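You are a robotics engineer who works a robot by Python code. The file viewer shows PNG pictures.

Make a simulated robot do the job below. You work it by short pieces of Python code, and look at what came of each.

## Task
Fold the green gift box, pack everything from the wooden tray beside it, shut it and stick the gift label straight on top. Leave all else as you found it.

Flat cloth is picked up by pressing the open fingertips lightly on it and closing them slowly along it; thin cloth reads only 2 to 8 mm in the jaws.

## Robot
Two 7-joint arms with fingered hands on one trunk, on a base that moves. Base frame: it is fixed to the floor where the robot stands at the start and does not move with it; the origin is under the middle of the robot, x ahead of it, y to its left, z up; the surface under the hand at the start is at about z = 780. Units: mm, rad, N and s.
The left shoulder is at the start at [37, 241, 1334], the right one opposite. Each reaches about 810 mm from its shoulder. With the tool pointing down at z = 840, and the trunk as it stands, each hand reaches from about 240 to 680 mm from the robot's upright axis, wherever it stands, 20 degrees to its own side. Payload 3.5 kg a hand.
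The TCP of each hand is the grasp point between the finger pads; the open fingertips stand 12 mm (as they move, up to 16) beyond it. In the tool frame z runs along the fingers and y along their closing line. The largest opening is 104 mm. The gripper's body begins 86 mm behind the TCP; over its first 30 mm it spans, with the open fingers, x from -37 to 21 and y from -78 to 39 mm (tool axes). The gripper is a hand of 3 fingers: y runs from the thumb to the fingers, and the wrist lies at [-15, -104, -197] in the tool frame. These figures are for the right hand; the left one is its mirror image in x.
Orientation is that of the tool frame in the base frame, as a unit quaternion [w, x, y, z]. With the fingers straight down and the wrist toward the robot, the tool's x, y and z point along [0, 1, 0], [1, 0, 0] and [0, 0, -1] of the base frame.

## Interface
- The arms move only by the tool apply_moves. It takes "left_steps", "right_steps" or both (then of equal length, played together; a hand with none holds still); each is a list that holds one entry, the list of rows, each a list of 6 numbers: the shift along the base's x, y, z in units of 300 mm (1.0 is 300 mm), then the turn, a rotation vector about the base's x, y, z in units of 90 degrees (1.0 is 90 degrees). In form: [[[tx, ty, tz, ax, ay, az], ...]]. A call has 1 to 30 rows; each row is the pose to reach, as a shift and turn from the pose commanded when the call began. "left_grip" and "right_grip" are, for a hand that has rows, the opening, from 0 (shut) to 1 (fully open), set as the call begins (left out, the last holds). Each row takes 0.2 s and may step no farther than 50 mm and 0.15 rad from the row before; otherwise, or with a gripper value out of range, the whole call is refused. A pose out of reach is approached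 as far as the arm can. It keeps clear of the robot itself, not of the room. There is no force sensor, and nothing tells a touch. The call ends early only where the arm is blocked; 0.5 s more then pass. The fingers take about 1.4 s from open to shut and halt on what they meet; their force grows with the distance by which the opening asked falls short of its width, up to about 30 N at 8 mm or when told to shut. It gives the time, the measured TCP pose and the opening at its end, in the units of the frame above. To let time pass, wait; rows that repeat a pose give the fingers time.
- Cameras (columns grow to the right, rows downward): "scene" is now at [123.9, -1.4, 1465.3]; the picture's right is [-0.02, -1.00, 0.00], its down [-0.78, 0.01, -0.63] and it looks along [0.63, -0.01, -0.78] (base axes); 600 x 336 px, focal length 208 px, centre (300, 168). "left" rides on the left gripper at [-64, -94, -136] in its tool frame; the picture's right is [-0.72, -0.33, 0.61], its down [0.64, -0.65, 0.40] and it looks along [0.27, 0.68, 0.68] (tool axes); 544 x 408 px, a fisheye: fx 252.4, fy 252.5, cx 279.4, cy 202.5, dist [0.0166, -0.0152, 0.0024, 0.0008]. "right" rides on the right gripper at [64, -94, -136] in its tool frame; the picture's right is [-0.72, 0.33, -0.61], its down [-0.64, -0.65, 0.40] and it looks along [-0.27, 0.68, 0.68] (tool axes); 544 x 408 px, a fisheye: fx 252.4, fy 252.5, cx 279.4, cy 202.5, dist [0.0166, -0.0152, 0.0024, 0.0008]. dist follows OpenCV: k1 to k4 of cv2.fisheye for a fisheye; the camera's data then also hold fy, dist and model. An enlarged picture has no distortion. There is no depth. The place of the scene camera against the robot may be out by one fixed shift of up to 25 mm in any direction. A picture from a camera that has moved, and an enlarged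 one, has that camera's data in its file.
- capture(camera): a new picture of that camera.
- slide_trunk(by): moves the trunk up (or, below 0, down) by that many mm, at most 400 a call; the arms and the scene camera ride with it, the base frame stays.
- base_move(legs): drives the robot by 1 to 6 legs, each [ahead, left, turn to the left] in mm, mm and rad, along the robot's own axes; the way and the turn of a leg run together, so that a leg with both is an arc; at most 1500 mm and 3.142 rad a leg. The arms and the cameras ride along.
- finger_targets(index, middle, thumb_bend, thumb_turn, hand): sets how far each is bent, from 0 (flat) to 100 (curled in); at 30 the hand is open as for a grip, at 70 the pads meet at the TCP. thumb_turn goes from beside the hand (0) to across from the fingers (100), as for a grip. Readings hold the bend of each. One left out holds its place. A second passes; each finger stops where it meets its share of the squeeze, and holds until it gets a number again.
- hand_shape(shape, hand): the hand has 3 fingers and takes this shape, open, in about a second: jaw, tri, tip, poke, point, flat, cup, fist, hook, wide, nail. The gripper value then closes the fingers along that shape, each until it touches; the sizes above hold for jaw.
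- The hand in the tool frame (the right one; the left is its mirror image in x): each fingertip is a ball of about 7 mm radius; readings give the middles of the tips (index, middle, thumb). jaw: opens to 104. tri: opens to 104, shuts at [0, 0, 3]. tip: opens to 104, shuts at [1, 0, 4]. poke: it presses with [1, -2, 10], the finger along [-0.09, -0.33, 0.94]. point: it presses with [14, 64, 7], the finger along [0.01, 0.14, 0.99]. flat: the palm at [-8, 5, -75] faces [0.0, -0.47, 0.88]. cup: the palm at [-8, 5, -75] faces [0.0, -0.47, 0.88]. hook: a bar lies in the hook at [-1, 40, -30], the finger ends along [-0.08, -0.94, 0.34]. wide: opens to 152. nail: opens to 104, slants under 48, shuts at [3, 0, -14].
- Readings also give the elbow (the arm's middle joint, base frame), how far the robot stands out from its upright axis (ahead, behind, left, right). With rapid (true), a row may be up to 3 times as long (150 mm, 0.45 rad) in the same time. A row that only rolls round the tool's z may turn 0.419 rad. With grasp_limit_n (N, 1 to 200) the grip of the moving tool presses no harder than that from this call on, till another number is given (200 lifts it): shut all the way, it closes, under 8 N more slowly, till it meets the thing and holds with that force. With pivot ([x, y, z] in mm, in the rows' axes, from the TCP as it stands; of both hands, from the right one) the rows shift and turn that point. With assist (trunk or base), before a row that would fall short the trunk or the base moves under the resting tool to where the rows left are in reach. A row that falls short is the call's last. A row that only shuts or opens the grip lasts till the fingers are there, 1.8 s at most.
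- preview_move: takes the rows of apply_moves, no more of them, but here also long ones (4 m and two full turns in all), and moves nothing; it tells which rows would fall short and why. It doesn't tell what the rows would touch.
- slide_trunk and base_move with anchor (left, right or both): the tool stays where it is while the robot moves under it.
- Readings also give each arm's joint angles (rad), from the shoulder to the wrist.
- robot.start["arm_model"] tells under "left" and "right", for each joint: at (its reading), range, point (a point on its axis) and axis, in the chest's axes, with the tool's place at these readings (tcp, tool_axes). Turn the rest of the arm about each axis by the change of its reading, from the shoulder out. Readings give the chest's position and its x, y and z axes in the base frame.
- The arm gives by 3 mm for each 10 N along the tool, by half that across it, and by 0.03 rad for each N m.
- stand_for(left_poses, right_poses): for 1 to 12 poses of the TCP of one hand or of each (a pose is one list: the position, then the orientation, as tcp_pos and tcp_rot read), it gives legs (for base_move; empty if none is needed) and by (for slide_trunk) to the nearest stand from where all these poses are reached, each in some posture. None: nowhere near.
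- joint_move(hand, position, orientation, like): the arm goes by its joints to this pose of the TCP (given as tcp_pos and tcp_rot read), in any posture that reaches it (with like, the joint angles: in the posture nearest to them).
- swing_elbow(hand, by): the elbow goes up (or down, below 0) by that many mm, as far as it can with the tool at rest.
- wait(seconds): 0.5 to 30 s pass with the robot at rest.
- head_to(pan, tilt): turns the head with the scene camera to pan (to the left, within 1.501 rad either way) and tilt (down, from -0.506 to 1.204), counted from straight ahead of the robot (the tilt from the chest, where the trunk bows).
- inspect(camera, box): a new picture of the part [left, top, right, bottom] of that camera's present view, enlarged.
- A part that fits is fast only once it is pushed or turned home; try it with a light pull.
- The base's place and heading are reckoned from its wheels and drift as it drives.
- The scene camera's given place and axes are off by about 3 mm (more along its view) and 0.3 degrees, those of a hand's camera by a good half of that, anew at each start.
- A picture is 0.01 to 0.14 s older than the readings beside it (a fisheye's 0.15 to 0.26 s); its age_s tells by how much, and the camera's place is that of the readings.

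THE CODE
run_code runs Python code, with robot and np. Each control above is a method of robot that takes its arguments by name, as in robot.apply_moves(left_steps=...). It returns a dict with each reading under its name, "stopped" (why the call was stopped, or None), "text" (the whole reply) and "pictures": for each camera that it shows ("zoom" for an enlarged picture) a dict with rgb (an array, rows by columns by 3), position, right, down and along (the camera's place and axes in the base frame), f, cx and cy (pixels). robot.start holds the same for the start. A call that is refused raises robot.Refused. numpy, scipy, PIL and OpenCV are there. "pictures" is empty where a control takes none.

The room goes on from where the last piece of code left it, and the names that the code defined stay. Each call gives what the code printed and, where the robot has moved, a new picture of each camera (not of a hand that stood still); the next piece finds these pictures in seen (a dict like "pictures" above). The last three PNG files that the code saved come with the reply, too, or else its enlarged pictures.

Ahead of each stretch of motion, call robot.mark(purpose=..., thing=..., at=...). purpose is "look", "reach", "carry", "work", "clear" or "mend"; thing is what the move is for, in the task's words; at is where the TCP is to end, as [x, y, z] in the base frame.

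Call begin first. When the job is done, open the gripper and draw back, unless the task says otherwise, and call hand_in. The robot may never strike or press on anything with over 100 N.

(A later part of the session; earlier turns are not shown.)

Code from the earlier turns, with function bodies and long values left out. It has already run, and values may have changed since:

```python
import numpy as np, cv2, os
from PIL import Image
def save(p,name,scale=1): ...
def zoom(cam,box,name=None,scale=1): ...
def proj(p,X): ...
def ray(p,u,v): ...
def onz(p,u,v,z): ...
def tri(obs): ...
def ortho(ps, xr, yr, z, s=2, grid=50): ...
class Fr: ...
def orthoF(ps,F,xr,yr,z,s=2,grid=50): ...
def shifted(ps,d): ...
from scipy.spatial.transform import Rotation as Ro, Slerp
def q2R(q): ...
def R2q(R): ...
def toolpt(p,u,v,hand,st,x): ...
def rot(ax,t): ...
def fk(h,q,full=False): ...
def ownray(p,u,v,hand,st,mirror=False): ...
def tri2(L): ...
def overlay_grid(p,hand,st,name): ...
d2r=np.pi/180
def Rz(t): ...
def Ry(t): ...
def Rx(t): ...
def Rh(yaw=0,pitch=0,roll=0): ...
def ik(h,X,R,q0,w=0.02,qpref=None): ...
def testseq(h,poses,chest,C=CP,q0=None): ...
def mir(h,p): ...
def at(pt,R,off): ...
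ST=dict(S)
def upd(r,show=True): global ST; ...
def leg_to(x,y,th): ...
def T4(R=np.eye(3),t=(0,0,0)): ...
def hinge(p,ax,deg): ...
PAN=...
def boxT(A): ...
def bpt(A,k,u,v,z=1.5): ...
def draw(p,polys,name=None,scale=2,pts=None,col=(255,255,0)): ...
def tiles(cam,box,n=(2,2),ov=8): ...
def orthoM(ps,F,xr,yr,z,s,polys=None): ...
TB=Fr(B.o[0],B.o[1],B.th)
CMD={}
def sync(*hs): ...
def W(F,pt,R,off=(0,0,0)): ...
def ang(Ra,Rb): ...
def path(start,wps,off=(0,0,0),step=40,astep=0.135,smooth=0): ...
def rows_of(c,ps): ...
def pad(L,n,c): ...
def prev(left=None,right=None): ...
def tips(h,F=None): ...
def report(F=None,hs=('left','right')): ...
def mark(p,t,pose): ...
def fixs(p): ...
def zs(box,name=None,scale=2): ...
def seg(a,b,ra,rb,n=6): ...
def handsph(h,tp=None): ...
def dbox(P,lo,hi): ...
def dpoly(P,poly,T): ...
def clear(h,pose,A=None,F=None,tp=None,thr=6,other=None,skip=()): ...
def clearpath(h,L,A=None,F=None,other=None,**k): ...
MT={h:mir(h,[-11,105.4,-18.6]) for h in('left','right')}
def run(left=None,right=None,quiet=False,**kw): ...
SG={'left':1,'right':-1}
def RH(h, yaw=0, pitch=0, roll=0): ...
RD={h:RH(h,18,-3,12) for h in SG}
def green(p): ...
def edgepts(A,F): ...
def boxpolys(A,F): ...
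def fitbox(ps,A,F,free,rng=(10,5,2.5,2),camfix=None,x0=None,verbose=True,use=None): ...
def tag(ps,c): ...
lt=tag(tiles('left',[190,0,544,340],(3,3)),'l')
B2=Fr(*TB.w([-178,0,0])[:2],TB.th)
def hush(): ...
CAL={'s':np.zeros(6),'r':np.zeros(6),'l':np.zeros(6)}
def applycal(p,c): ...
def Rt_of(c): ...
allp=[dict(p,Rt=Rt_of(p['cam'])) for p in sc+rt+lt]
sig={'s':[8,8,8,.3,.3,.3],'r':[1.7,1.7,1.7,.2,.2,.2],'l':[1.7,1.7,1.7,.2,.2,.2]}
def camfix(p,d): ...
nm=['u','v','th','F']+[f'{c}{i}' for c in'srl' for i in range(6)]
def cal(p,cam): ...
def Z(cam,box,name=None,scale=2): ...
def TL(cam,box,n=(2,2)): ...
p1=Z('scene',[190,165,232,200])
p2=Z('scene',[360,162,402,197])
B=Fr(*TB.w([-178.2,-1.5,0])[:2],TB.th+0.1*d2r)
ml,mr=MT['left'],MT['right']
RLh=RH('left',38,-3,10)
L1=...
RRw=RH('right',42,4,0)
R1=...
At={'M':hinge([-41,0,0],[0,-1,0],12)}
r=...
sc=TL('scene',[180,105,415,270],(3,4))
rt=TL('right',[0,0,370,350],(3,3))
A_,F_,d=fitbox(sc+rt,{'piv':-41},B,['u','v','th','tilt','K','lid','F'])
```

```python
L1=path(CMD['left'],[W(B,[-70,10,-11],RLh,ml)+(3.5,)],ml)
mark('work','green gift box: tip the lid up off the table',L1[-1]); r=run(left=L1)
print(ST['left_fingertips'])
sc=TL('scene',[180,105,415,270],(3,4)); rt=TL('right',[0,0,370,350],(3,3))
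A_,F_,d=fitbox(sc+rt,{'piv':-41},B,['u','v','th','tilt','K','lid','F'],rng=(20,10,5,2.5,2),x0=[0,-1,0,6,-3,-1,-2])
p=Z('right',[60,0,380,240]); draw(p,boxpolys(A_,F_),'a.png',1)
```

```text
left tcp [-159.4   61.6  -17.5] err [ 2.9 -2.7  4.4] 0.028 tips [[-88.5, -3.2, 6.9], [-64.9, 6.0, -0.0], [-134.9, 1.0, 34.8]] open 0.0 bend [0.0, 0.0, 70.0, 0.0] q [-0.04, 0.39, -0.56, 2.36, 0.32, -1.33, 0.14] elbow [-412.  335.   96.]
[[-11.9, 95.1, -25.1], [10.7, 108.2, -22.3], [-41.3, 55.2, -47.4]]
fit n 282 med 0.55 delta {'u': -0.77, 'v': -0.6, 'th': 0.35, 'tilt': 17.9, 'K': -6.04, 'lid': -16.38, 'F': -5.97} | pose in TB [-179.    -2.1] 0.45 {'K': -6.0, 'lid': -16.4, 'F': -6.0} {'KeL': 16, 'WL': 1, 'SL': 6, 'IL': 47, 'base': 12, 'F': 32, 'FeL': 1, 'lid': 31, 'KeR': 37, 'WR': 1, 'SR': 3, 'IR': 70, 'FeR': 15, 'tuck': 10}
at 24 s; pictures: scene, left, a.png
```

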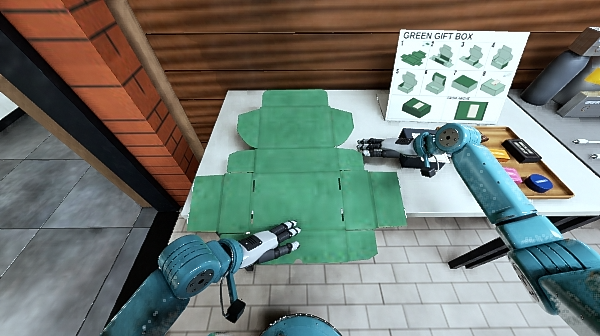

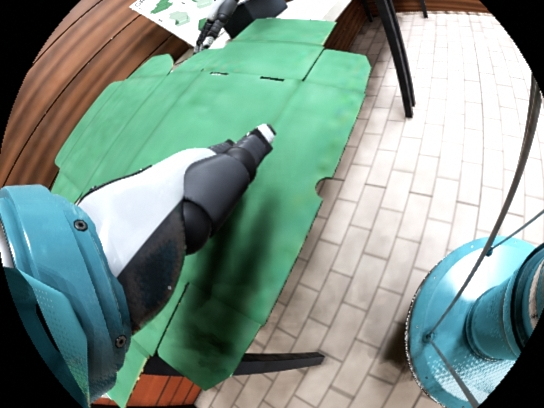

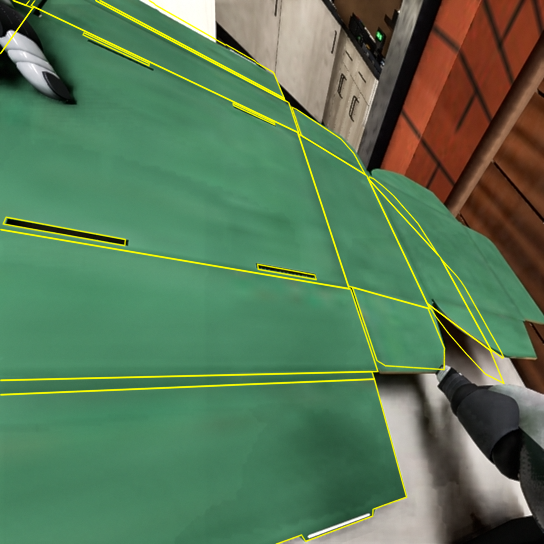

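```python
A_,F_,d=fitbox(sc+rt,{'piv':-41},B,['u','v','th','tilt','K','lid','F'],rng=(10,5,2.5,2),x0=[-1,-1,0.3,18,-6,-2,-5])
At=A_; print(bpt(At,'WR',250,-187,0),bpt(At,'lid',250,-117,0))
JAW={h:mir(h,[[6,59,3],[-11,59,4],[0,-60,2]]) for h in SG}
FLAT={h:mir(h,[[11,93,-20],[-11,105.4,-18.6],[41,55,-47]]) for h in SG}
FM=np.array([0,59,3.5])
def RS(h,gam,phi,el=0):
    # tool z across toward the middle, turned gam toward ahead, raised by el; phi 0 = palm up, 90 = handshake, 180 = palm down
    s=-SG[h]; g=gam*d2r;e=el*d2r
    z=np.array([np.sin(g)*np.cos(e),s*np.cos(g)*np.cos(e),np.sin(e)])
    dn=np.array([0,0,-1.]);dn-=z*(dn@z);dn/=np.linalg.norm(dn); fw=np.cross(dn,z)*s
    y=dn*np.cos(phi*d2r)+fw*np.sin(phi*d2r); return np.array([np.cross(y,z),y,z]).T
def chestnow(): return np.array(ST['chest position']),np.array(ST['chest axes']).T
def iktest(h,L,every=1,show=True):
    ch,C=chestnow(); o=testseq(h,L,ch,C,ST[h+'_joint angles'])
    if show:
        for i,(q,ep,er,el) in enumerate(o):
            if i%every==0 or i==len(o)-1 or ep>2: print(i,q.round(2),round(ep),round(er,2),B.l(el).round())
    return o
Rs=RS('right',15,55,-6); print(Rs.round(2))
Ra=path(CMD['right'],[W(B,[200,-235,85],RH('right',50,15,25),mr),W(B,[262,-235,75],Rs,mr)],mr)
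Rb=path(Ra[-1],[W(B,[245,-215,52],Rs,FM),W(B,[245,-130,46],Rs,FM)+(22,)],FM)
clearpath('right',Ra,At,B,thr=15);clearpath('right',[Ra[-1]]+Rb,At,B,tp=JAW['right'],thr=15)
def lidpose(K,r=165,v=-125,off=11):
    k=K*d2r; pt=[82+r*np.cos(k)+off*np.sin(k),v,r*np.sin(k)-off*np.cos(k)]
    return W(B,pt,RS('right',np.interp(K,[20,90],[15,5]),np.interp(K,[20,90,130],[55,90,100]),-6),FM)
Ks=list(range(25,131,7)); Rc=[lidpose(K) for K in Ks]
RLh2=RH('left',38,-3,10); Lh=W(B,[40,10,9.6],RLh2,ml)
clearpath('right',Rc,[{'K':K-3,'lid':5,'WR':30} for K in Ks],B,tp=JAW['right'],other=Lh,thr=10)
print(clear('left',Lh,{'K':125,'lid':5,'WR':30},B,thr=25))
o=iktest('right',Ra+Rb+Rc,3)
r=prev(right=Ra+Rb+Rc)
```

```text
fit n 409 med 0.74 delta {'u': -0.31, 'v': -0.66, 'th': 0.29, 'tilt': 17.62, 'K': -2.87, 'lid': 0.83, 'F': -3.71} | pose in TB [-178.5   -2.2] 0.39 {'K': -2.9, 'lid': 0.8, 'F': -3.7} {'lid': 12, 'tuck': 48, 'KeL': 44, 'WL': 36, 'SL': 7, 'IL': 52, 'base': 10, 'F': 32, 'FeL': 1, 'K': 4, 'KeR': 39, 'WR': 36, 'SR': 3, 'IR': 70, 'FeR': 15}
[ 238.29932847 -187.           81.28046832] [ 238.29932847 -117.           81.28046832]
[[ 0.58  0.78  0.26]
 [-0.07 -0.27  0.96]
 [ 0.81 -0.57 -0.1 ]]
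right clearance {}
right clearance {'middle/WR': (11.3, 6), 'index/WR': (-9.0, 6), 'wrist/disp': (12.1, 2)}
right clearance {'index/lid': (3.4, 0), 'index/WR': (-3.5, 2), 'middle/lid': (0.9, 15), 'middle/WR': (-1.4, 15)}
{'index/table': 13.5, 'index/base': 11.9, 'middle/table': 6.1, 'middle/base': 4.5, 'middle/K': 18.2, 'middle/lid': 20.5, 'palm/lid': 13.3, 'palm/WL': 13.4, 'wrist/lid': -11.3, 'wrist/tuck': -12.6, 'wrist/WL': -16.2}
0 [ 0.74  0.6  -0.35  1.26  1.26 -1.18 -0.73] 0 0.0 [-222. -407.  182.]
3 [ 1.07  0.52 -0.38  0.58  1.62 -1.48 -1.14] 0 0.0 [-158. -388.  239.]
6 [ 0.89  0.56 -0.31  0.85  1.71 -1.36 -0.67] 0 0.0 [-192. -399.  204.]
9 [ 0.74  0.55 -0.23  1.08  1.68 -1.21 -0.19] 0 0.0 [-219. -398.  177.]
12 [ 0.65  0.52 -0.2   1.27  1.58 -1.06  0.32] 0 0.0 [-235. -391.  161.]
15 [ 0.65  0.5  -0.23  1.38  1.4  -0.94  0.89] 0 0.0 [-234. -384.  158.]
18 [ 0.69  0.46 -0.26  1.32  1.3  -0.86  1.17] 0 0.0 [-224. -373.  158.]
21 [ 0.68  0.38 -0.32  1.25  1.26 -0.78  1.14] 0 0.0 [-220. -350.  148.]
24 [ 0.66  0.35 -0.4   1.36  1.15 -0.71  1.26] 0 0.0 [-224. -341.  142.]
27 [ 0.57  0.46 -0.39  1.6   1.18 -0.66  1.19] 0 0.0 [-252. -369.  138.]
30 [ 0.43  0.56 -0.35  1.81  1.28 -0.58  1.03] 0 0.0 [-290. -397.  136.]
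33 [ 0.24  0.62 -0.28  1.96  1.53 -0.49  0.65] 0 0.0 [-339. -415.  134.]
36 [-0.02  0.56 -0.14  2.09  1.66 -0.52  0.34] 0 0.0 [-404. -401.  122.]
39 [-0.24  0.35  0.02  2.1   1.8  -0.7  -0.06] 0 0.0 [-469. -347.  109.]
40 rows; every row is in reach
right fingertips at the last pose, as now bent (base frame): [[527.0, 149.0, 933.0], [543.0, 145.0, 914.0], [483.0, 133.0, 957.0]]
at 24 s; pictures: scene
```

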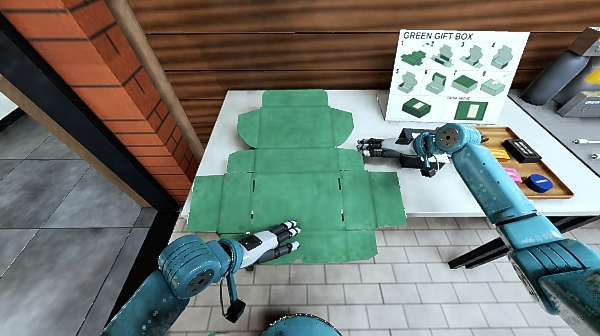

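```python
Rs=RS('right',17,52,-10)
Ra=path(CMD['right'],[W(B,[205,-232,75],RH('right',50,12,25),mr),W(B,[270,-215,62],Rs,mr)],mr)
Rb=path(Ra[-1],[W(B,[245,-195,58],Rs,FM),W(B,[245,-130,54],Rs,FM)+(22,)],FM)
c1=clearpath('right',Ra,At,B,thr=30);c2=clearpath('right',[Ra[-1]]+Rb,At,B,tp=JAW['right'],thr=30)
print(B.l(Ra[-1][0]+Ra[-1][1]@FM))
hush()
```

```text
right clearance {'thumb/disp': (25.2, 0), 'thumb/KeR': (18.8, 0), 'palm/disp': (24.1, 0), 'wrist/disp': (24.9, 7), 'index/WR': (19.4, 15), 'middle/WR': (29.5, 17)}
right clearance {'index/WR': (-7.8, 4), 'middle/WR': (-5.1, 0), 'index/lid': (20.4, 5), 'middle/lid': (29.4, 5), 'palm/WR': (18.7, 5)}
[ 249.76397642 -179.29333968   94.83150558]
at 24 s; pictures: none, as the robot has not moved
```

```python
Ra=path(CMD['right'],[W(B,[215,-232,70],RH('right',52,14,32),mr),W(B,[245,-207,58],Rs,FM)],mr)
Rb=path(Ra[-1],[W(B,[245,-130,54],Rs,FM)+(20,)],FM)
c1=clearpath('right',Ra,At,B,thr=25);c2=clearpath('right',[Ra[-1]]+Rb,At,B,tp=JAW['right'],thr=25)
if min([v[0] for v in c1.values()]+[99])>8:
    mark('reach','green gift box: lid and back wall',Rb[-1]); r=run(right=Ra)
    r=upd(robot.hand_shape(shape='jaw',hand='right'),False); report(hs=['right'])
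    r=run(right=Rb)
```

```text
right clearance {'thumb/disp': (18.9, 8), 'thumb/KeR': (16.7, 0), 'palm/disp': (-0.4, 10), 'wrist/disp': (-2.8, 9), 'middle/disp': (13.5, 8), 'middle/table': (19.1, 18)}
right clearance {'index/WR': (-7.5, 3), 'middle/WR': (-0.9, 4), 'index/lid': (20.4, 4), 'palm/WR': (18.7, 4)}
at 24 s; pictures: none, as the robot has not moved
```

```python
Ra=path(CMD['right'],[W(B,[208,-228,80],RH('right',48,8,20),mr),W(B,[238,-212,92],Rs,FM)],mr)
Rb=path(Ra[-1],[W(B,[245,-208,56],Rs,FM)+(25,),W(B,[245,-130,52],Rs,FM)+(20,)],FM)
c1=clearpath('right',Ra,At,B,thr=25);c2=clearpath('right',[Ra[-1]]+Rb,At,B,tp=JAW['right'],thr=25)
if min([v[0] for v in c1.values()]+[99])>8:
    mark('reach','green gift box: lid and back wall',Rb[-1]); r=run(right=Ra)
    r=upd(robot.hand_shape(shape='jaw',hand='right'),False); report(hs=['right'])
    r=run(right=Rb)
```

```text
right clearance {'thumb/KeR': (22.7, 0)}
right clearance {'index/WR': (-9.5, 6), 'middle/WR': (0.5, 6), 'index/lid': (21.9, 6), 'palm/WR': (18.0, 6)}
right tcp [ 193.6 -198.8  129.4] err [-0.8 -3.1  1. ] 0.007 tips [[260.5, -250.0, 84.6], [258.0, -251.9, 61.3], [247.6, -263.4, 135.3]] open 0.0 bend [1.0, 0.0, 32.0, 0.0] q [0.68, 0.35, -0.1, 1.42, 1.03, -1.07, 1.3] elbow [-219. -350.  148.]
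right tcp [ 193.2 -198.6  129.4] err [-1.1 -3.   1. ] 0.009 tips [[240.7, -215.4, 98.0], [232.3, -214.8, 82.6], [163.8, -179.0, 167.3]] open 98.5 bend [30.0, 28.0, 32.0, 90.0] q [0.68, 0.35, -0.1, 1.42, 1.03, -1.08, 1.3] elbow [-221. -347.  148.]
right tcp [ 201.4 -115.7   89.4] err [ 0. -2.  1.] 0.009 tips [[248.9, -132.5, 58.0], [238.8, -130.5, 44.3], [159.5, -96.0, 125.6]] open 96.3 bend [30.0, 30.0, 34.0, 97.0] q [0.68, 0.21, -0.22, 1.34, 0.89, -0.92, 1.35] elbow [-212. -300.  138.]
at 32 s; pictures: scene, right, left
```

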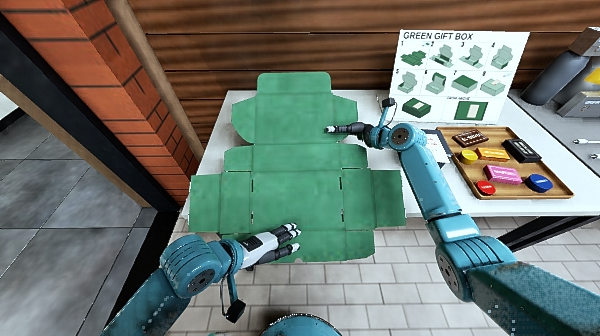

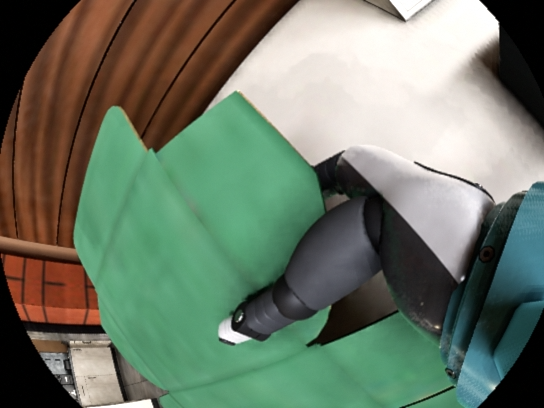

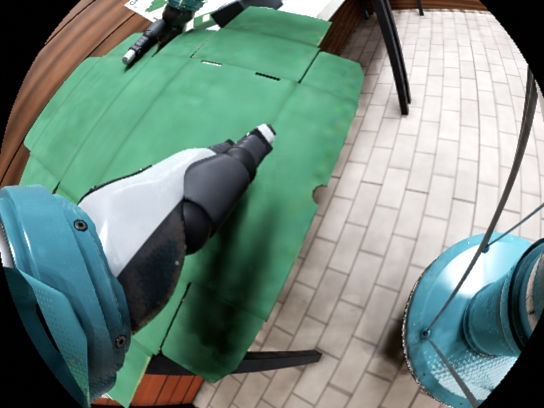

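```python
sc=TL('scene',[180,65,415,270],(3,4))
A_,F_,d=fitbox(sc,{'piv':-41},B,['u','v','th','tilt','K','lid','F','WR'],rng=(20,10,5,2.5,2),x0=[-1,-1,0.3,22,-2,1,-3,5])
RLh2=RH('left',30,6,8)
L1=path(CMD['left'],[W(B,[-66,10,28],RLh,ml)+(14,),W(B,[0,10,58],RH('left',33,3,9),ml),W(B,[34,10,52],RLh2,ml),W(B,[38,10,12],RLh2,ml)+(8,),W(B,[38,10,-5],RLh2,ml)+(5,)],ml)
clearpath('left',L1[:-9],A_,B,other=CMD['right'])
print(clear('left',W(B,[40,10,9.6],RLh2,ml),{'K':125,'lid':5,'WR':30},B,thr=25))
mark('work','green gift box: hold the base down',L1[-1]); r=run(left=L1); print(ST['left_fingertips'])
sc=TL('scene',[180,65,415,270],(3,4))
A_,F_,d=fitbox(sc,{'piv':-41},B,['u','v','th','tilt','K','lid','F','WR'],rng=(20,10,5,2.5,2),x0=[-1,-1,0.3,0,24,4,0,15])
p=Z('scene',[170,70,430,270]); draw(p,boxpolys(A_,F_),'a.png',2)
```

```text
fit n 250 med 0.47 delta {'u': -1.78, 'v': -2.26, 'th': 0.71, 'tilt': 24.7, 'K': -0.49, 'lid': -0.47, 'F': -5.87, 'WR': 0.59} | pose in TB [-180.    -3.8] 0.81 {'K': -0.5, 'lid': -0.5, 'F': -5.9, 'WR': 0.6} {'lid': 5, 'tuck': 39, 'WL': 11, 'KeL': 20, 'SL': 3, 'IL': 31, 'base': 8, 'F': 33, 'FeL': 1, 'WR': 26, 'KeR': 20, 'FeR': 16, 'SR': 3, 'IR': 34}
left clearance {'middle/base': (1.7, 6)}
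{'index/table': 11.1, 'index/base': 9.5, 'middle/table': 3.9, 'middle/base': 2.3, 'middle/K': 20.7, 'wrist/lid': 21.6, 'wrist/tuck': 18.5, 'wrist/WL': 22.6}
left tcp [-55.6  48.1 -28. ] err [ 2.4 -1.8  4.8] 0.03 tips [[18.7, -4.7, 11.0], [42.4, 7.2, 7.9], [-31.7, -5.8, 31.4]] open 0.0 bend [0.0, 0.0, 70.0, 0.0] q [0.11, 0.28, -0.52, 2.1, 0.26, -1.11, 0.14] elbow [-371.  305.   88.]
[[-11.9, 95.1, -25.1], [10.8, 109.1, -23.1], [-41.3, 55.2, -47.4]]
fit n 308 med 0.21 delta {'u': -19.02, 'v': 4.3, 'th': 3.31, 'tilt': 0.04, 'K': 13.04, 'lid': 6.72, 'F': 1.83, 'WR': 27.83} | pose in TB [-197.2    2.8] 3.41 {'K': 13.0, 'lid': 6.7, 'F': 1.8, 'WR': 27.8} {'lid': 11, 'tuck': 56, 'WL': 26, 'KeL': 26, 'SL': 1, 'IL': 23, 'F': 42, 'FeL': 10, 'WR': 42, 'KeR': 25, 'FeR': 14, 'SR': 2, 'IR': 30}
at 40 s; pictures: scene, left, a.png
```

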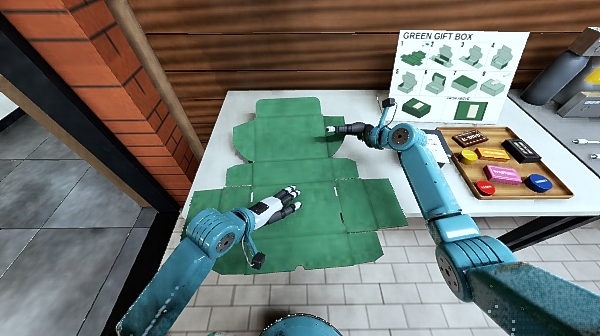

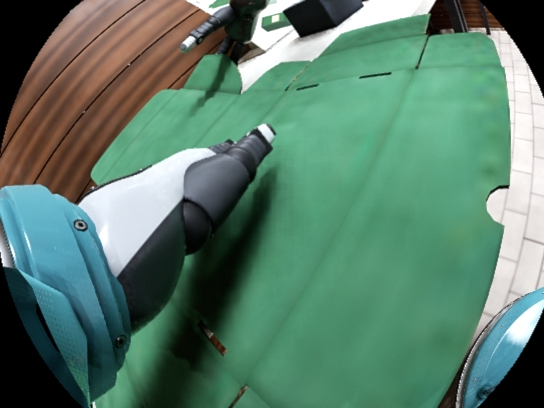

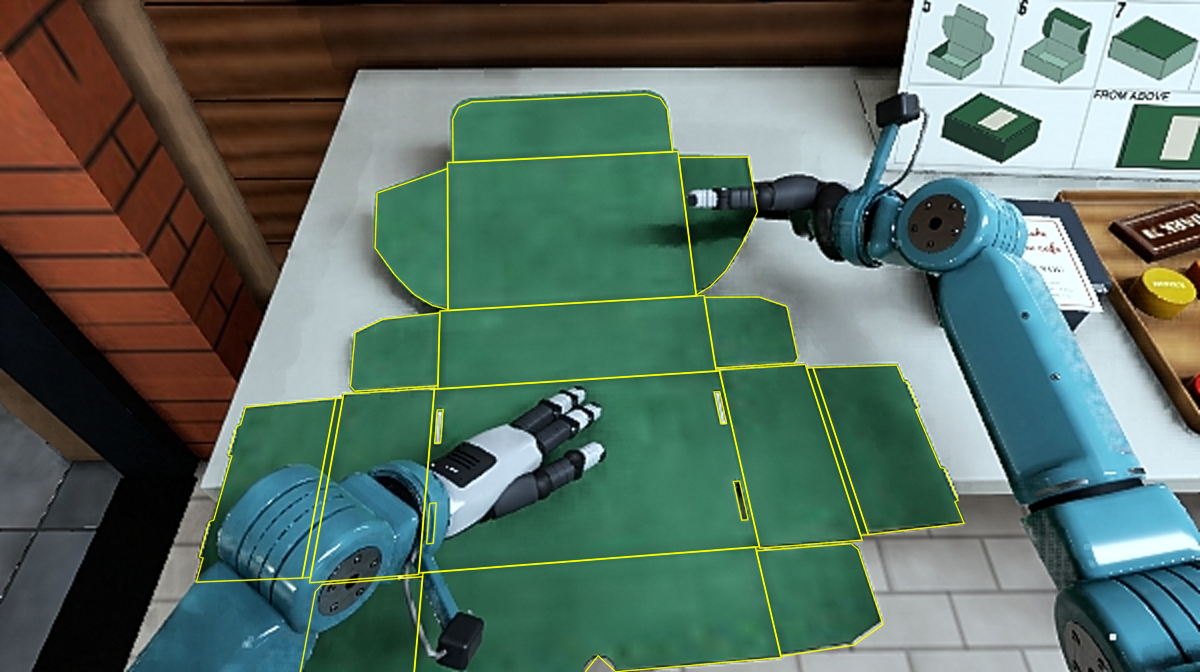

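```python
B=F_; BA={k:float(v) for k,v in A_.items() if k in PAN}
report()
def lidpose(K,r=165,v=-112,off=10):
    k=K*d2r; pt=[82+r*np.cos(k)+off*np.sin(k),v,r*np.sin(k)-off*np.cos(k)]
    return W(B,pt,RS('right',np.interp(K,[20,90],[13,2]),np.interp(K,[20,90,130],[52,85,95]),np.interp(K,[20,60],[-10,-6])),FM)
Ks=[22,27,34,42,50,58,66,74,82,88,93]
Rc=[lidpose(K,np.interp(K,[22,42],[178,162]),np.interp(K,[22,42],[-140,-108])) for K in Ks]
Rc2=path(CMD['right'],Rc,FM,step=26)
clearpath('right',Rc,[{'K':K-3,'lid':6,'WR':35} for K in Ks],B,tp=JAW['right'],other=CMD['left'],thr=10)
mark('work','green gift box: back wall',Rc2[-1]); r=run(right=Rc2)
sc=TL('scene',[180,20,415,280],(3,5))
A_,F_,d=fitbox(sc,{},B,['u','v','th','K','lid','F','WR'],rng=(20,10,5,2.5,2),x0=[0,0,0,90,6,0,30])
p=Z('scene',[140,20,450,280]); draw(p,boxpolys(A_,F_),'a.png',2)
```

```text
left tcp [-34.   45.8 -28. ] err [ 2.3 -1.9  4.8] 0.03 tips [[37.1, -11.2, 11.0], [61.5, -0.6, 7.9], [-13.2, -9.3, 31.4]] open 0.0 bend [0.0, 0.0, 70.0, 0.0] q [0.11, 0.28, -0.52, 2.1, 0.26, -1.11, 0.14] elbow [-334.  320.   88.]
right tcp [ 213.  -132.8   89.3] err [-0.2 -2.3  0.9] 0.008 tips [[256.3, -150.6, 59.2], [249.5, -149.6, 44.1], [172.5, -110.8, 125.6]] open 95.1 bend [34.0, 30.0, 35.0, 97.0] q [0.68, 0.21, -0.22, 1.34, 0.89, -0.92, 1.35] elbow [-210. -293.  138.]
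right clearance {'index/lid': (-5.6, 3), 'index/WR': (-6.3, 3), 'middle/lid': (-0.7, 10), 'middle/WR': (-0.4, 10), 'palm/WR': (-0.2, 3)}
right tcp [  23.8 -110.4  166.4] err [-0.8 -1.4 -0.6] 0.008 tips [[73.6, -106.7, 169.0], [82.1, -109.3, 150.7], [-34.6, -107.6, 171.7]] open 94.1 bend [37.0, 30.0, 35.0, 97.0] q [0.17, 0.39, -0.09, 2.0, 1.44, -0.85, 0.64] elbow [-351. -345.  101.]
fit n 269 med 0.38 delta {'u': -3.74, 'v': 2.21, 'th': 1.96, 'K': 91.31, 'lid': 7.28, 'F': 1.57, 'WR': 18.37} | pose in TB [-201.1    4.8] 5.37 {'K': 91.3, 'lid': 7.3, 'F': 1.6, 'WR': 18.4} {'tuck': 55, 'lid': 5, 'KeL': 23, 'WL': 14, 'IL': 22, 'F': 44, 'FeL': 17, 'WR': 20, 'KeR': 9, 'IR': 44, 'FeR': 14, 'SR': 2}
at 45 s; pictures: scene, right, a.png
```

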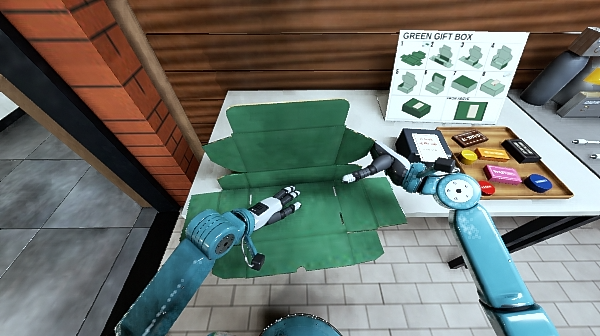

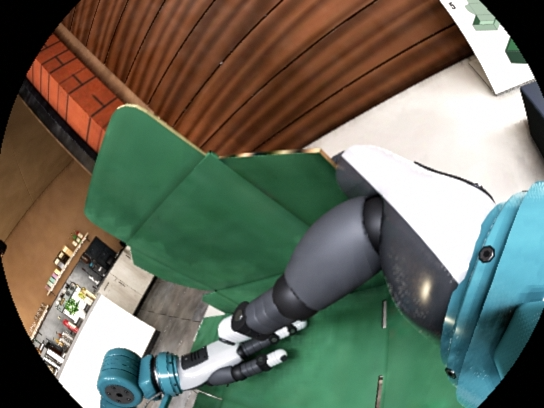

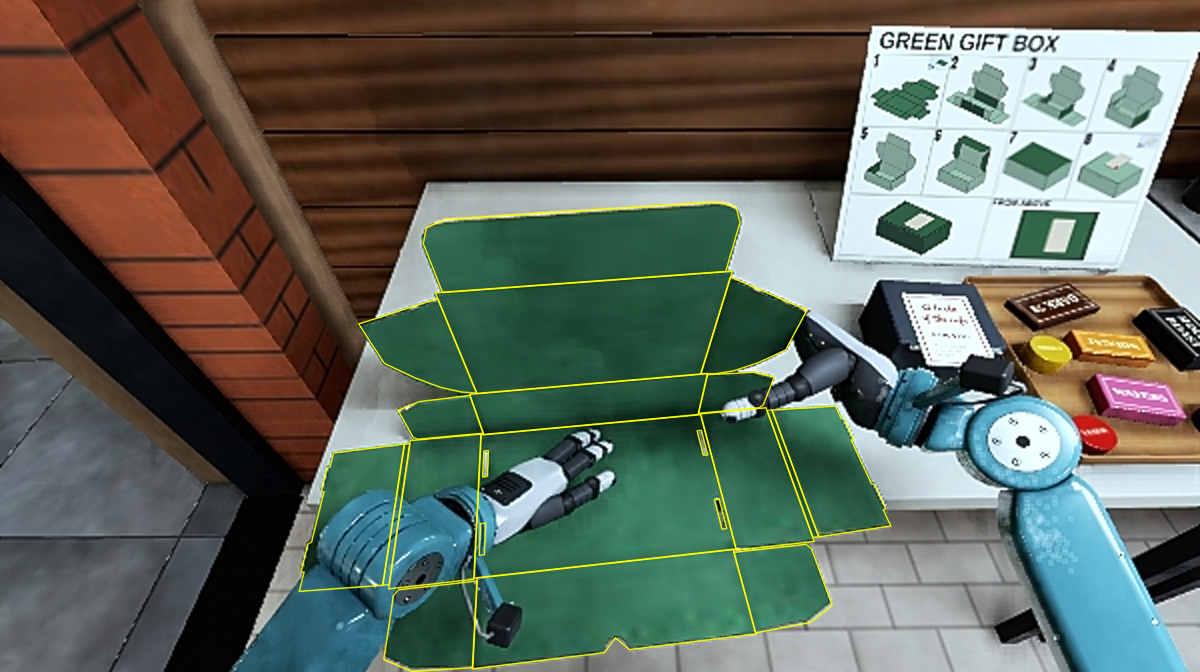

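```python
B=F_
Rc=[lidpose(K,160,-108) for K in(99,104,107.5,107.5)]
Rc2=path(CMD['right'],Rc,FM,step=20)
mark('work','green gift box: back wall',Rc2[-1]); r=run(right=Rc2)
sc=TL('scene',[170,20,425,285],(3,5))
A_,F_,d=fitbox(sc,{},B,['u','v','th','K','lid','F','WR'],rng=(20,10,5,2.5,2),x0=[0,0,0,105,7,0,20]); B=F_
Rd=path(CMD['right'],[lidpose(95,158,-110),lidpose(83,150,-125)],FM,step=20)
mark('clear','green gift box: back wall',Rd[-1]); r=run(right=Rd)
sc=TL('scene',[170,20,425,285],(3,5))
A_,F_,d=fitbox(sc,{},B,['u','v','th','K','lid','F','WR'],rng=(20,10,5,2.5,2),x0=[0,0,0,90,1,0,18])
p=Z('scene',[140,20,450,280]); draw(p,boxpolys(A_,F_),'a.png',2)
```

```text
right tcp [ -15.3 -111.6  156.7] err [ 0.4 -2.2  0.1] 0.006 tips [[35.0, -108.4, 161.4], [44.0, -110.9, 144.8], [-73.9, -108.4, 158.2]] open 95.4 bend [36.0, 30.0, 35.0, 97.0] q [0.04, 0.4, -0.05, 2.06, 1.54, -0.84, 0.47] elbow [-397. -334.  103.]
fit n 234 med 0.2 delta {'u': -0.83, 'v': 0.67, 'th': -0.51, 'K': 104.5, 'lid': 6.0, 'F': 1.33, 'WR': 17.49} | pose in TB [-202.     5.3] 4.86 {'K': 104.5, 'lid': 6.0, 'F': 1.3, 'WR': 17.5} {'tuck': 55, 'KeL': 15, 'WL': 13, 'IL': 23, 'F': 40, 'FeL': 17, 'SL': 2, 'WR': 13, 'FeR': 15, 'lid': 1, 'KeR': 9, 'IR': 29, 'SR': 2}
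right tcp [  50.7 -124.7  156. ] err [-1.1 -0.3 -0.5] 0.008 tips [[98.6, -121.6, 154.5], [107.9, -125.3, 136.6], [-7.1, -120.2, 165.0]] open 94.6 bend [38.0, 30.0, 35.0, 97.0] q [0.26, 0.41, -0.11, 1.89, 1.46, -0.88, 0.67] elbow [-335. -346.  108.]
fit n 255 med 0.35 delta {'u': 0.13, 'v': -0.22, 'th': -0.03, 'K': 85.14, 'lid': 1.73, 'F': 1.12, 'WR': 14.53} | pose in TB [-201.8    5.1] 4.82 {'K': 85.1, 'lid': 1.7, 'F': 1.1, 'WR': 14.5} {'lid': 4, 'tuck': 45, 'WL': 21, 'KeL': 15, 'IL': 23, 'F': 40, 'FeL': 16, 'SL': 2, 'WR': 25, 'FeR': 14, 'KeR': 5, 'IR': 43, 'SR': 2}
at 50 s; pictures: scene, right, a.png
```

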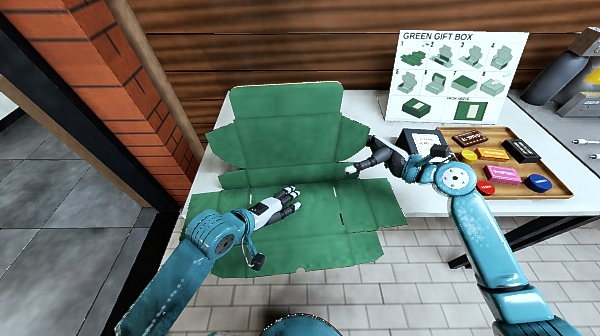

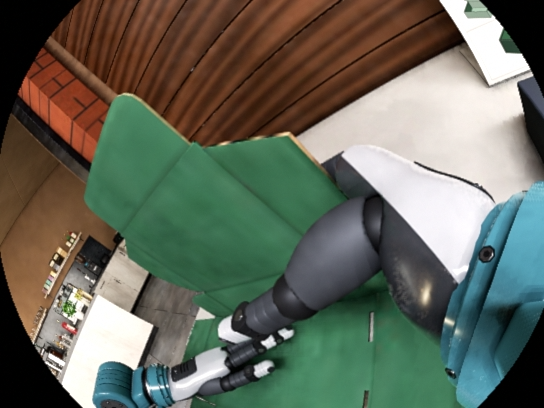

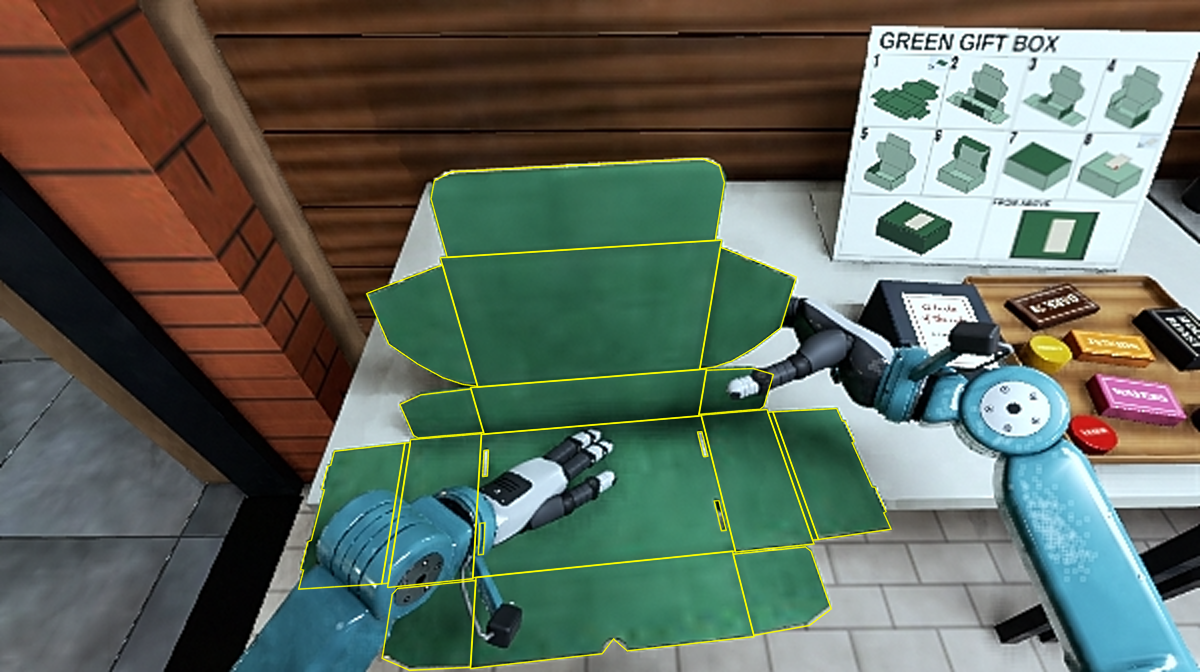

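```python
B=F_
print(clear('left',(np.array(ST['left_tcp_pos']),q2R(ST['left_tcp_rot'])),{'K':118,'lid':7,'WR':20},B,thr=20))
Rc2=path(CMD['right'],[lidpose(K,157,-110) for K in(92,101,110,116,120,120)],FM,step=28)
mark('work','green gift box: back wall',Rc2[-1]); r=run(right=Rc2)
sc=TL('scene',[150,20,445,320],(3,5))
A_,F_,d=fitbox(sc,{},B,['u','v','th','K','lid','F','WR'],rng=(20,10,5,2.5,2),x0=[0,0,0,117,7,0,18]); B=F_
Rd=path(CMD['right'],[lidpose(105,155,-112),lidpose(92,150,-120),lidpose(80,140,-140)],FM,step=36)
mark('clear','green gift box: back wall',Rd[-1]); r=run(right=Rd)
sc=TL('scene',[170,20,425,285],(3,5))
A_,F_,d=fitbox(sc,{},B,['u','v','th','K','lid','F','WR'],rng=(20,10,5,2.5,2),x0=[0,0,0,92,1,0,15])
p=Z('scene',[140,20,450,280]); draw(p,boxpolys(A_,F_),'a.png',1)
```

```text
{'index/table': 5.9, 'index/base': 4.3, 'middle/table': -0.3, 'middle/base': -1.9, 'middle/K': 7.3}
right tcp [ -47.5 -112.8  139.1] err [-0.6 -1.1  0.3] 0.003 tips [[2.4, -109.3, 146.3], [12.8, -112.3, 131.1], [-106.1, -110.4, 137.4]] open 94.6 bend [36.0, 30.0, 35.0, 97.0] q [-0.11, 0.38, -0.01, 2.1, 1.65, -0.82, 0.26] elbow [-437. -331.  104.]
fit n 188 med 0.32 delta {'u': -0.55, 'v': 1.2, 'th': -0.75, 'K': 108.31, 'lid': 23.92, 'F': 2.0, 'WR': 0.0} | pose in TB [-202.5    6.3] 4.08 {'K': 108.3, 'lid': 23.9, 'F': 2.0, 'WR': 0.0} {'K': 35, 'lid': 18, 'KeL': 10, 'IL': 21, 'WL': 1, 'F': 37, 'FeL': 14, 'SL': 2, 'tuck': 2, 'KeR': 11, 'FeR': 25, 'IR': 11, 'SR': 1}
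right tcp [  58.8 -139.4  145.8] err [ 0.8 -0.6 -0.6] 0.007 tips [[119.3, -142.0, 141.3], [115.5, -141.1, 124.6], [1.3, -134.2, 156.3]] open 98.0 bend [29.0, 30.0, 35.0, 97.0] q [0.26, 0.44, -0.11, 1.86, 1.48, -0.86, 0.67] elbow [-329. -356.  112.]
fit n 290 med 0.25 delta {'u': 0.54, 'v': -0.64, 'th': -0.09, 'K': 79.34, 'lid': 2.17, 'F': 1.63, 'WR': 15.9} | pose in TB [-201.9    5.7] 3.98 {'K': 79.3, 'lid': 2.2, 'F': 1.6, 'WR': 15.9} {'tuck': 67, 'lid': 3, 'WL': 21, 'KeL': 20, 'IL': 23, 'F': 41, 'FeL': 10, 'SL': 2, 'WR': 23, 'KeR': 17, 'FeR': 16, 'IR': 45, 'SR': 2}
at 55 s; pictures: scene, right, a.png
```

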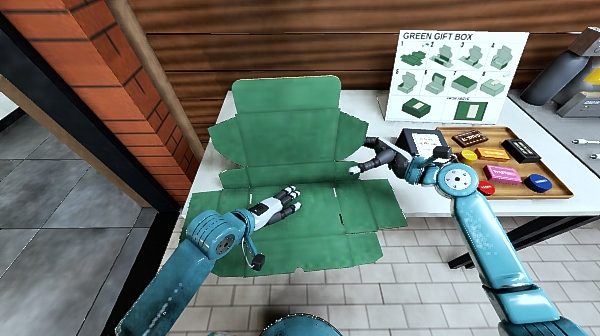

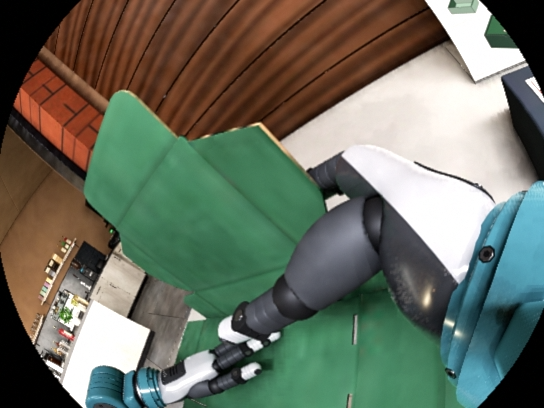

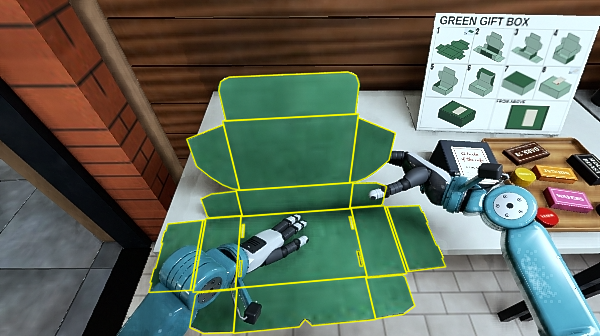

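```python
B=F_; BA={k:float(v) for k,v in A_.items() if k in PAN}
Bn=Fr(*TB.w([-177,2,0])[:2],TB.th+0.5*d2r)
RLh3=RH('left',26,8,8)
L1=path(CMD['left'],[W(B,[61,-1,15],RLh2,ml)+(12,),W(B,[68,55,14],RLh2,ml)+(22,),W(B,[76,55,14],RLh2,ml)+(8,),W(Bn,[76,55,14],RLh2,ml)+(8,)],ml)
n1=len(L1)
Bo=B; B=Bn
R1=path(CMD['right'],[lidpose(76,142,-140)],FM,step=7)
L2=path(L1[-1],[W(Bn,[55,40,20],RLh2,ml),W(Bn,[36,8,14],RLh3,ml)+(20,),W(Bn,[34,8,-6],RLh3,ml)+(7,)],ml)
print(clear('left',W(B,[39,5,9.6],RH('left',26,9.5,8),ml),{'K':131,'lid':7,'WR':20},B,thr=20))
mark('work','green gift box: push it back onto the table',L1[-1]); r=run(left=L1+L2,right=R1)
sc=TL('scene',[170,20,425,285],(3,5))
A_,F_,d=fitbox(sc,BA,B,['u','v','th','K','lid','F','WR'],rng=(20,10,5,2.5,2))
hush()
```

```text
{'index/table': 10.4, 'index/base': 8.8, 'middle/table': 4.0, 'middle/base': 2.4, 'middle/K': 17.4, 'wrist/lid': 11.8, 'wrist/tuck': 1.5, 'wrist/WL': 15.8}
left tcp [-62.5  38.1 -32.2] err [ 1.1 -2.5  5.2] 0.03 tips [[16.3, -10.6, 10.3], [36.3, 4.5, 8.5], [-36.8, -13.0, 28.8]] open 0.0 bend [0.0, 0.0, 70.0, 0.0] q [0.04, 0.24, -0.54, 2.11, 0.12, -1.05, 0.21] elbow [-387.  293.   86.]
right tcp [  67.4 -138.2  147.5] err [-0.8 -0.2 -0. ] 0.003 tips [[123.6, -138.5, 141.7], [123.3, -140.6, 124.2], [10.4, -132.1, 160.1]] open 97.2 bend [31.0, 30.0, 35.0, 97.0] q [0.3, 0.43, -0.12, 1.82, 1.4, -0.83, 0.77] elbow [-321. -370.  112.]
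fit n 291 med 0.52 delta {'u': -4.09, 'v': 38.8, 'th': -6.91, 'K': -17.1, 'lid': 0.66, 'F': -31.06, 'WR': -14.74} | pose in TB [-181.4   40.8] -6.41 {'K': 62.2, 'lid': 2.8, 'F': -29.4, 'WR': 1.2} {'tuck': 58, 'lid': 5, 'WL': 17, 'KeL': 15, 'SL': 4, 'IL': 36, 'F': 26, 'WR': 33, 'KeR': 30, 'SR': 8, 'FeR': 21, 'K': 1, 'IR': 37}
at 59 s; pictures: scene, right, left
```

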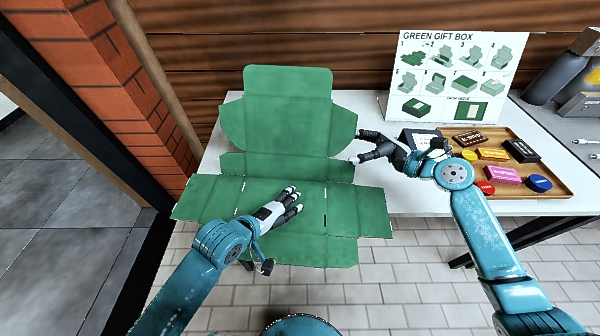

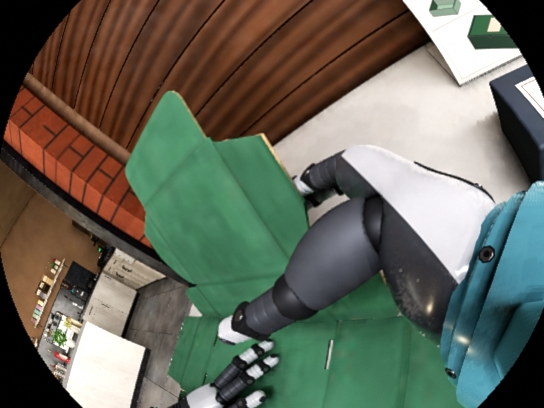

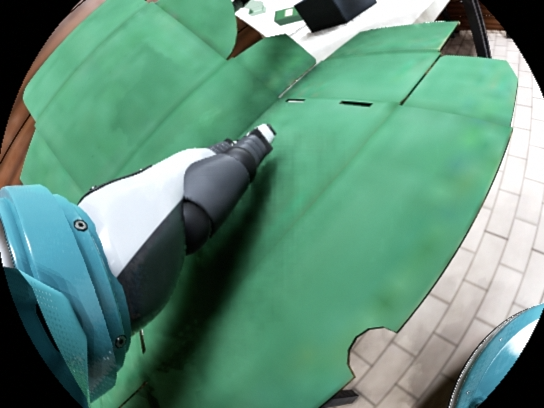

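```python
sc=TL('scene',[160,50,425,285],(3,5)); lt=TL('left',[10,0,544,408],(4,3))
A_,F_,d=fitbox(sc,{'K':62,'lid':2,'F':0},F_,['u','v','th','K','lid','F','WR','WL'],rng=(12,8,5,2.5,2))
A2,F2,d=fitbox(lt,A_,F_,['u','v','th','K','lid','F','WR','WL'],rng=(8,5,2.5,2))
p=Z('scene',[150,55,440,275]); draw(p,boxpolys(A_,F_),'a.png',2)
```

```text
fit n 255 med 0.37 delta {'u': 0.1, 'v': -0.14, 'th': 0.01, 'K': -1.49, 'lid': 2.2, 'F': 0.63, 'WR': 4.89, 'WL': 0.33} | pose in TB [-181.3   40.6] -6.41 {'K': 60.5, 'lid': 4.2, 'F': 0.6, 'WR': 4.9, 'WL': 0.3} {'lid': 12, 'tuck': 48, 'WL': 24, 'KeL': 15, 'SL': 3, 'IL': 29, 'FeL': 1, 'F': 21, 'WR': 18, 'KeR': 16, 'FeR': 20, 'SR': 3, 'IR': 45}
fit n 264 med 0.74 delta {'u': 4.8, 'v': -1.4, 'th': 0.16, 'K': 7.25, 'lid': -8.76, 'F': -0.39, 'WR': 5.06, 'WL': -1.66} | pose in TB [-176.7   38.7] -6.25 {'K': 67.8, 'lid': -4.6, 'F': 0.2, 'WR': 9.9, 'WL': -1.3} {'lid': 10, 'tuck': 63, 'WL': 13, 'WR': 27, 'base': 3, 'F': 49, 'K': 4, 'IL': 2, 'FeR': 21, 'KeR': 28, 'SR': 5, 'IR': 39}
at 65 s; pictures: a.png
```

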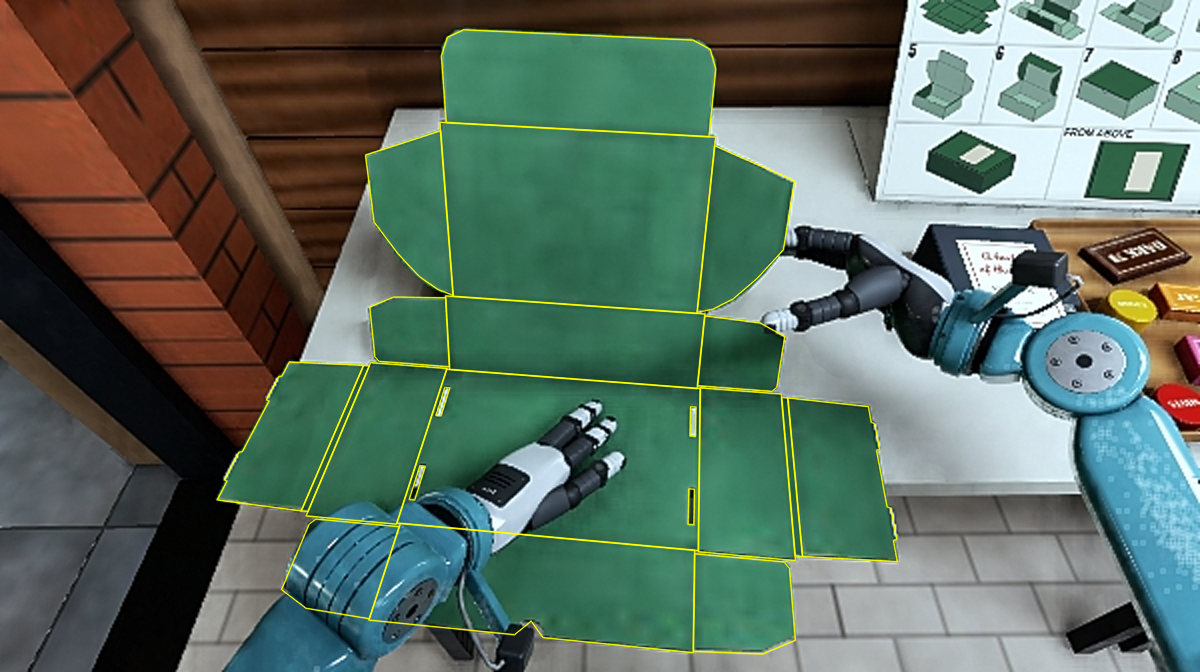

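```python
rt=TL('right',[80,80,440,408],(3,3))
A2,F2,d=fitbox(sc+lt+rt,dict(A_,WR=20,K=64,lid=0),F_,['u','v','th','K','lid','F','WR','WL','tuck'],rng=(12,8,5,2.5,2))
B=F2; BA={k:float(v) for k,v in A2.items() if k in PAN}; report()
p=Z('right',[200,100,380,300]); draw(p,boxpolys(A2,F2),'a.png',2,pts=tips('right'))
```

```text
fit n 560 med 0.78 delta {'u': 3.18, 'v': -2.37, 'th': 0.57, 'K': -0.37, 'lid': 1.44, 'F': 0.82, 'WR': -5.06, 'WL': -2.55, 'tuck': -2.37} | pose in TB [-178.5   37.9] -5.83 {'K': 63.6, 'lid': 1.4, 'F': 1.5, 'WR': 14.9, 'WL': -2.2, 'tuck': -2.4} {'lid': 34, 'tuck': 106, 'WL': 40, 'KeL': 44, 'SL': 15, 'IL': 79, 'WR': 68, 'KeR': 30, 'F': 51, 'IR': 46, 'FeR': 31, 'base': 6, 'K': 6, 'SR': 3, 'FeL': 1}
left tcp [-61.3  -4.6 -32.2] err [ 1.3 -2.4  5.2] 0.03 tips [[22.4, -44.3, 10.3], [40.6, -27.1, 8.5], [-30.1, -52.6, 28.8]] open 0.0 bend [0.0, 0.0, 70.0, 0.0] q [0.04, 0.24, -0.54, 2.11, 0.12, -1.05, 0.21] elbow [-412.  213.   86.]
right tcp [  87.3 -165.5  147.5] err [-0.8 -0.3 -0. ] 0.003 tips [[143.2, -159.6, 141.7], [143.2, -161.7, 124.2], [30.0, -165.8, 160.1]] open 97.2 bend [31.0, 30.0, 35.0, 97.0] q [0.3, 0.43, -0.12, 1.82, 1.4, -0.83, 0.77] elbow [-273. -439.  112.]
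at 69 s; pictures: a.png
```

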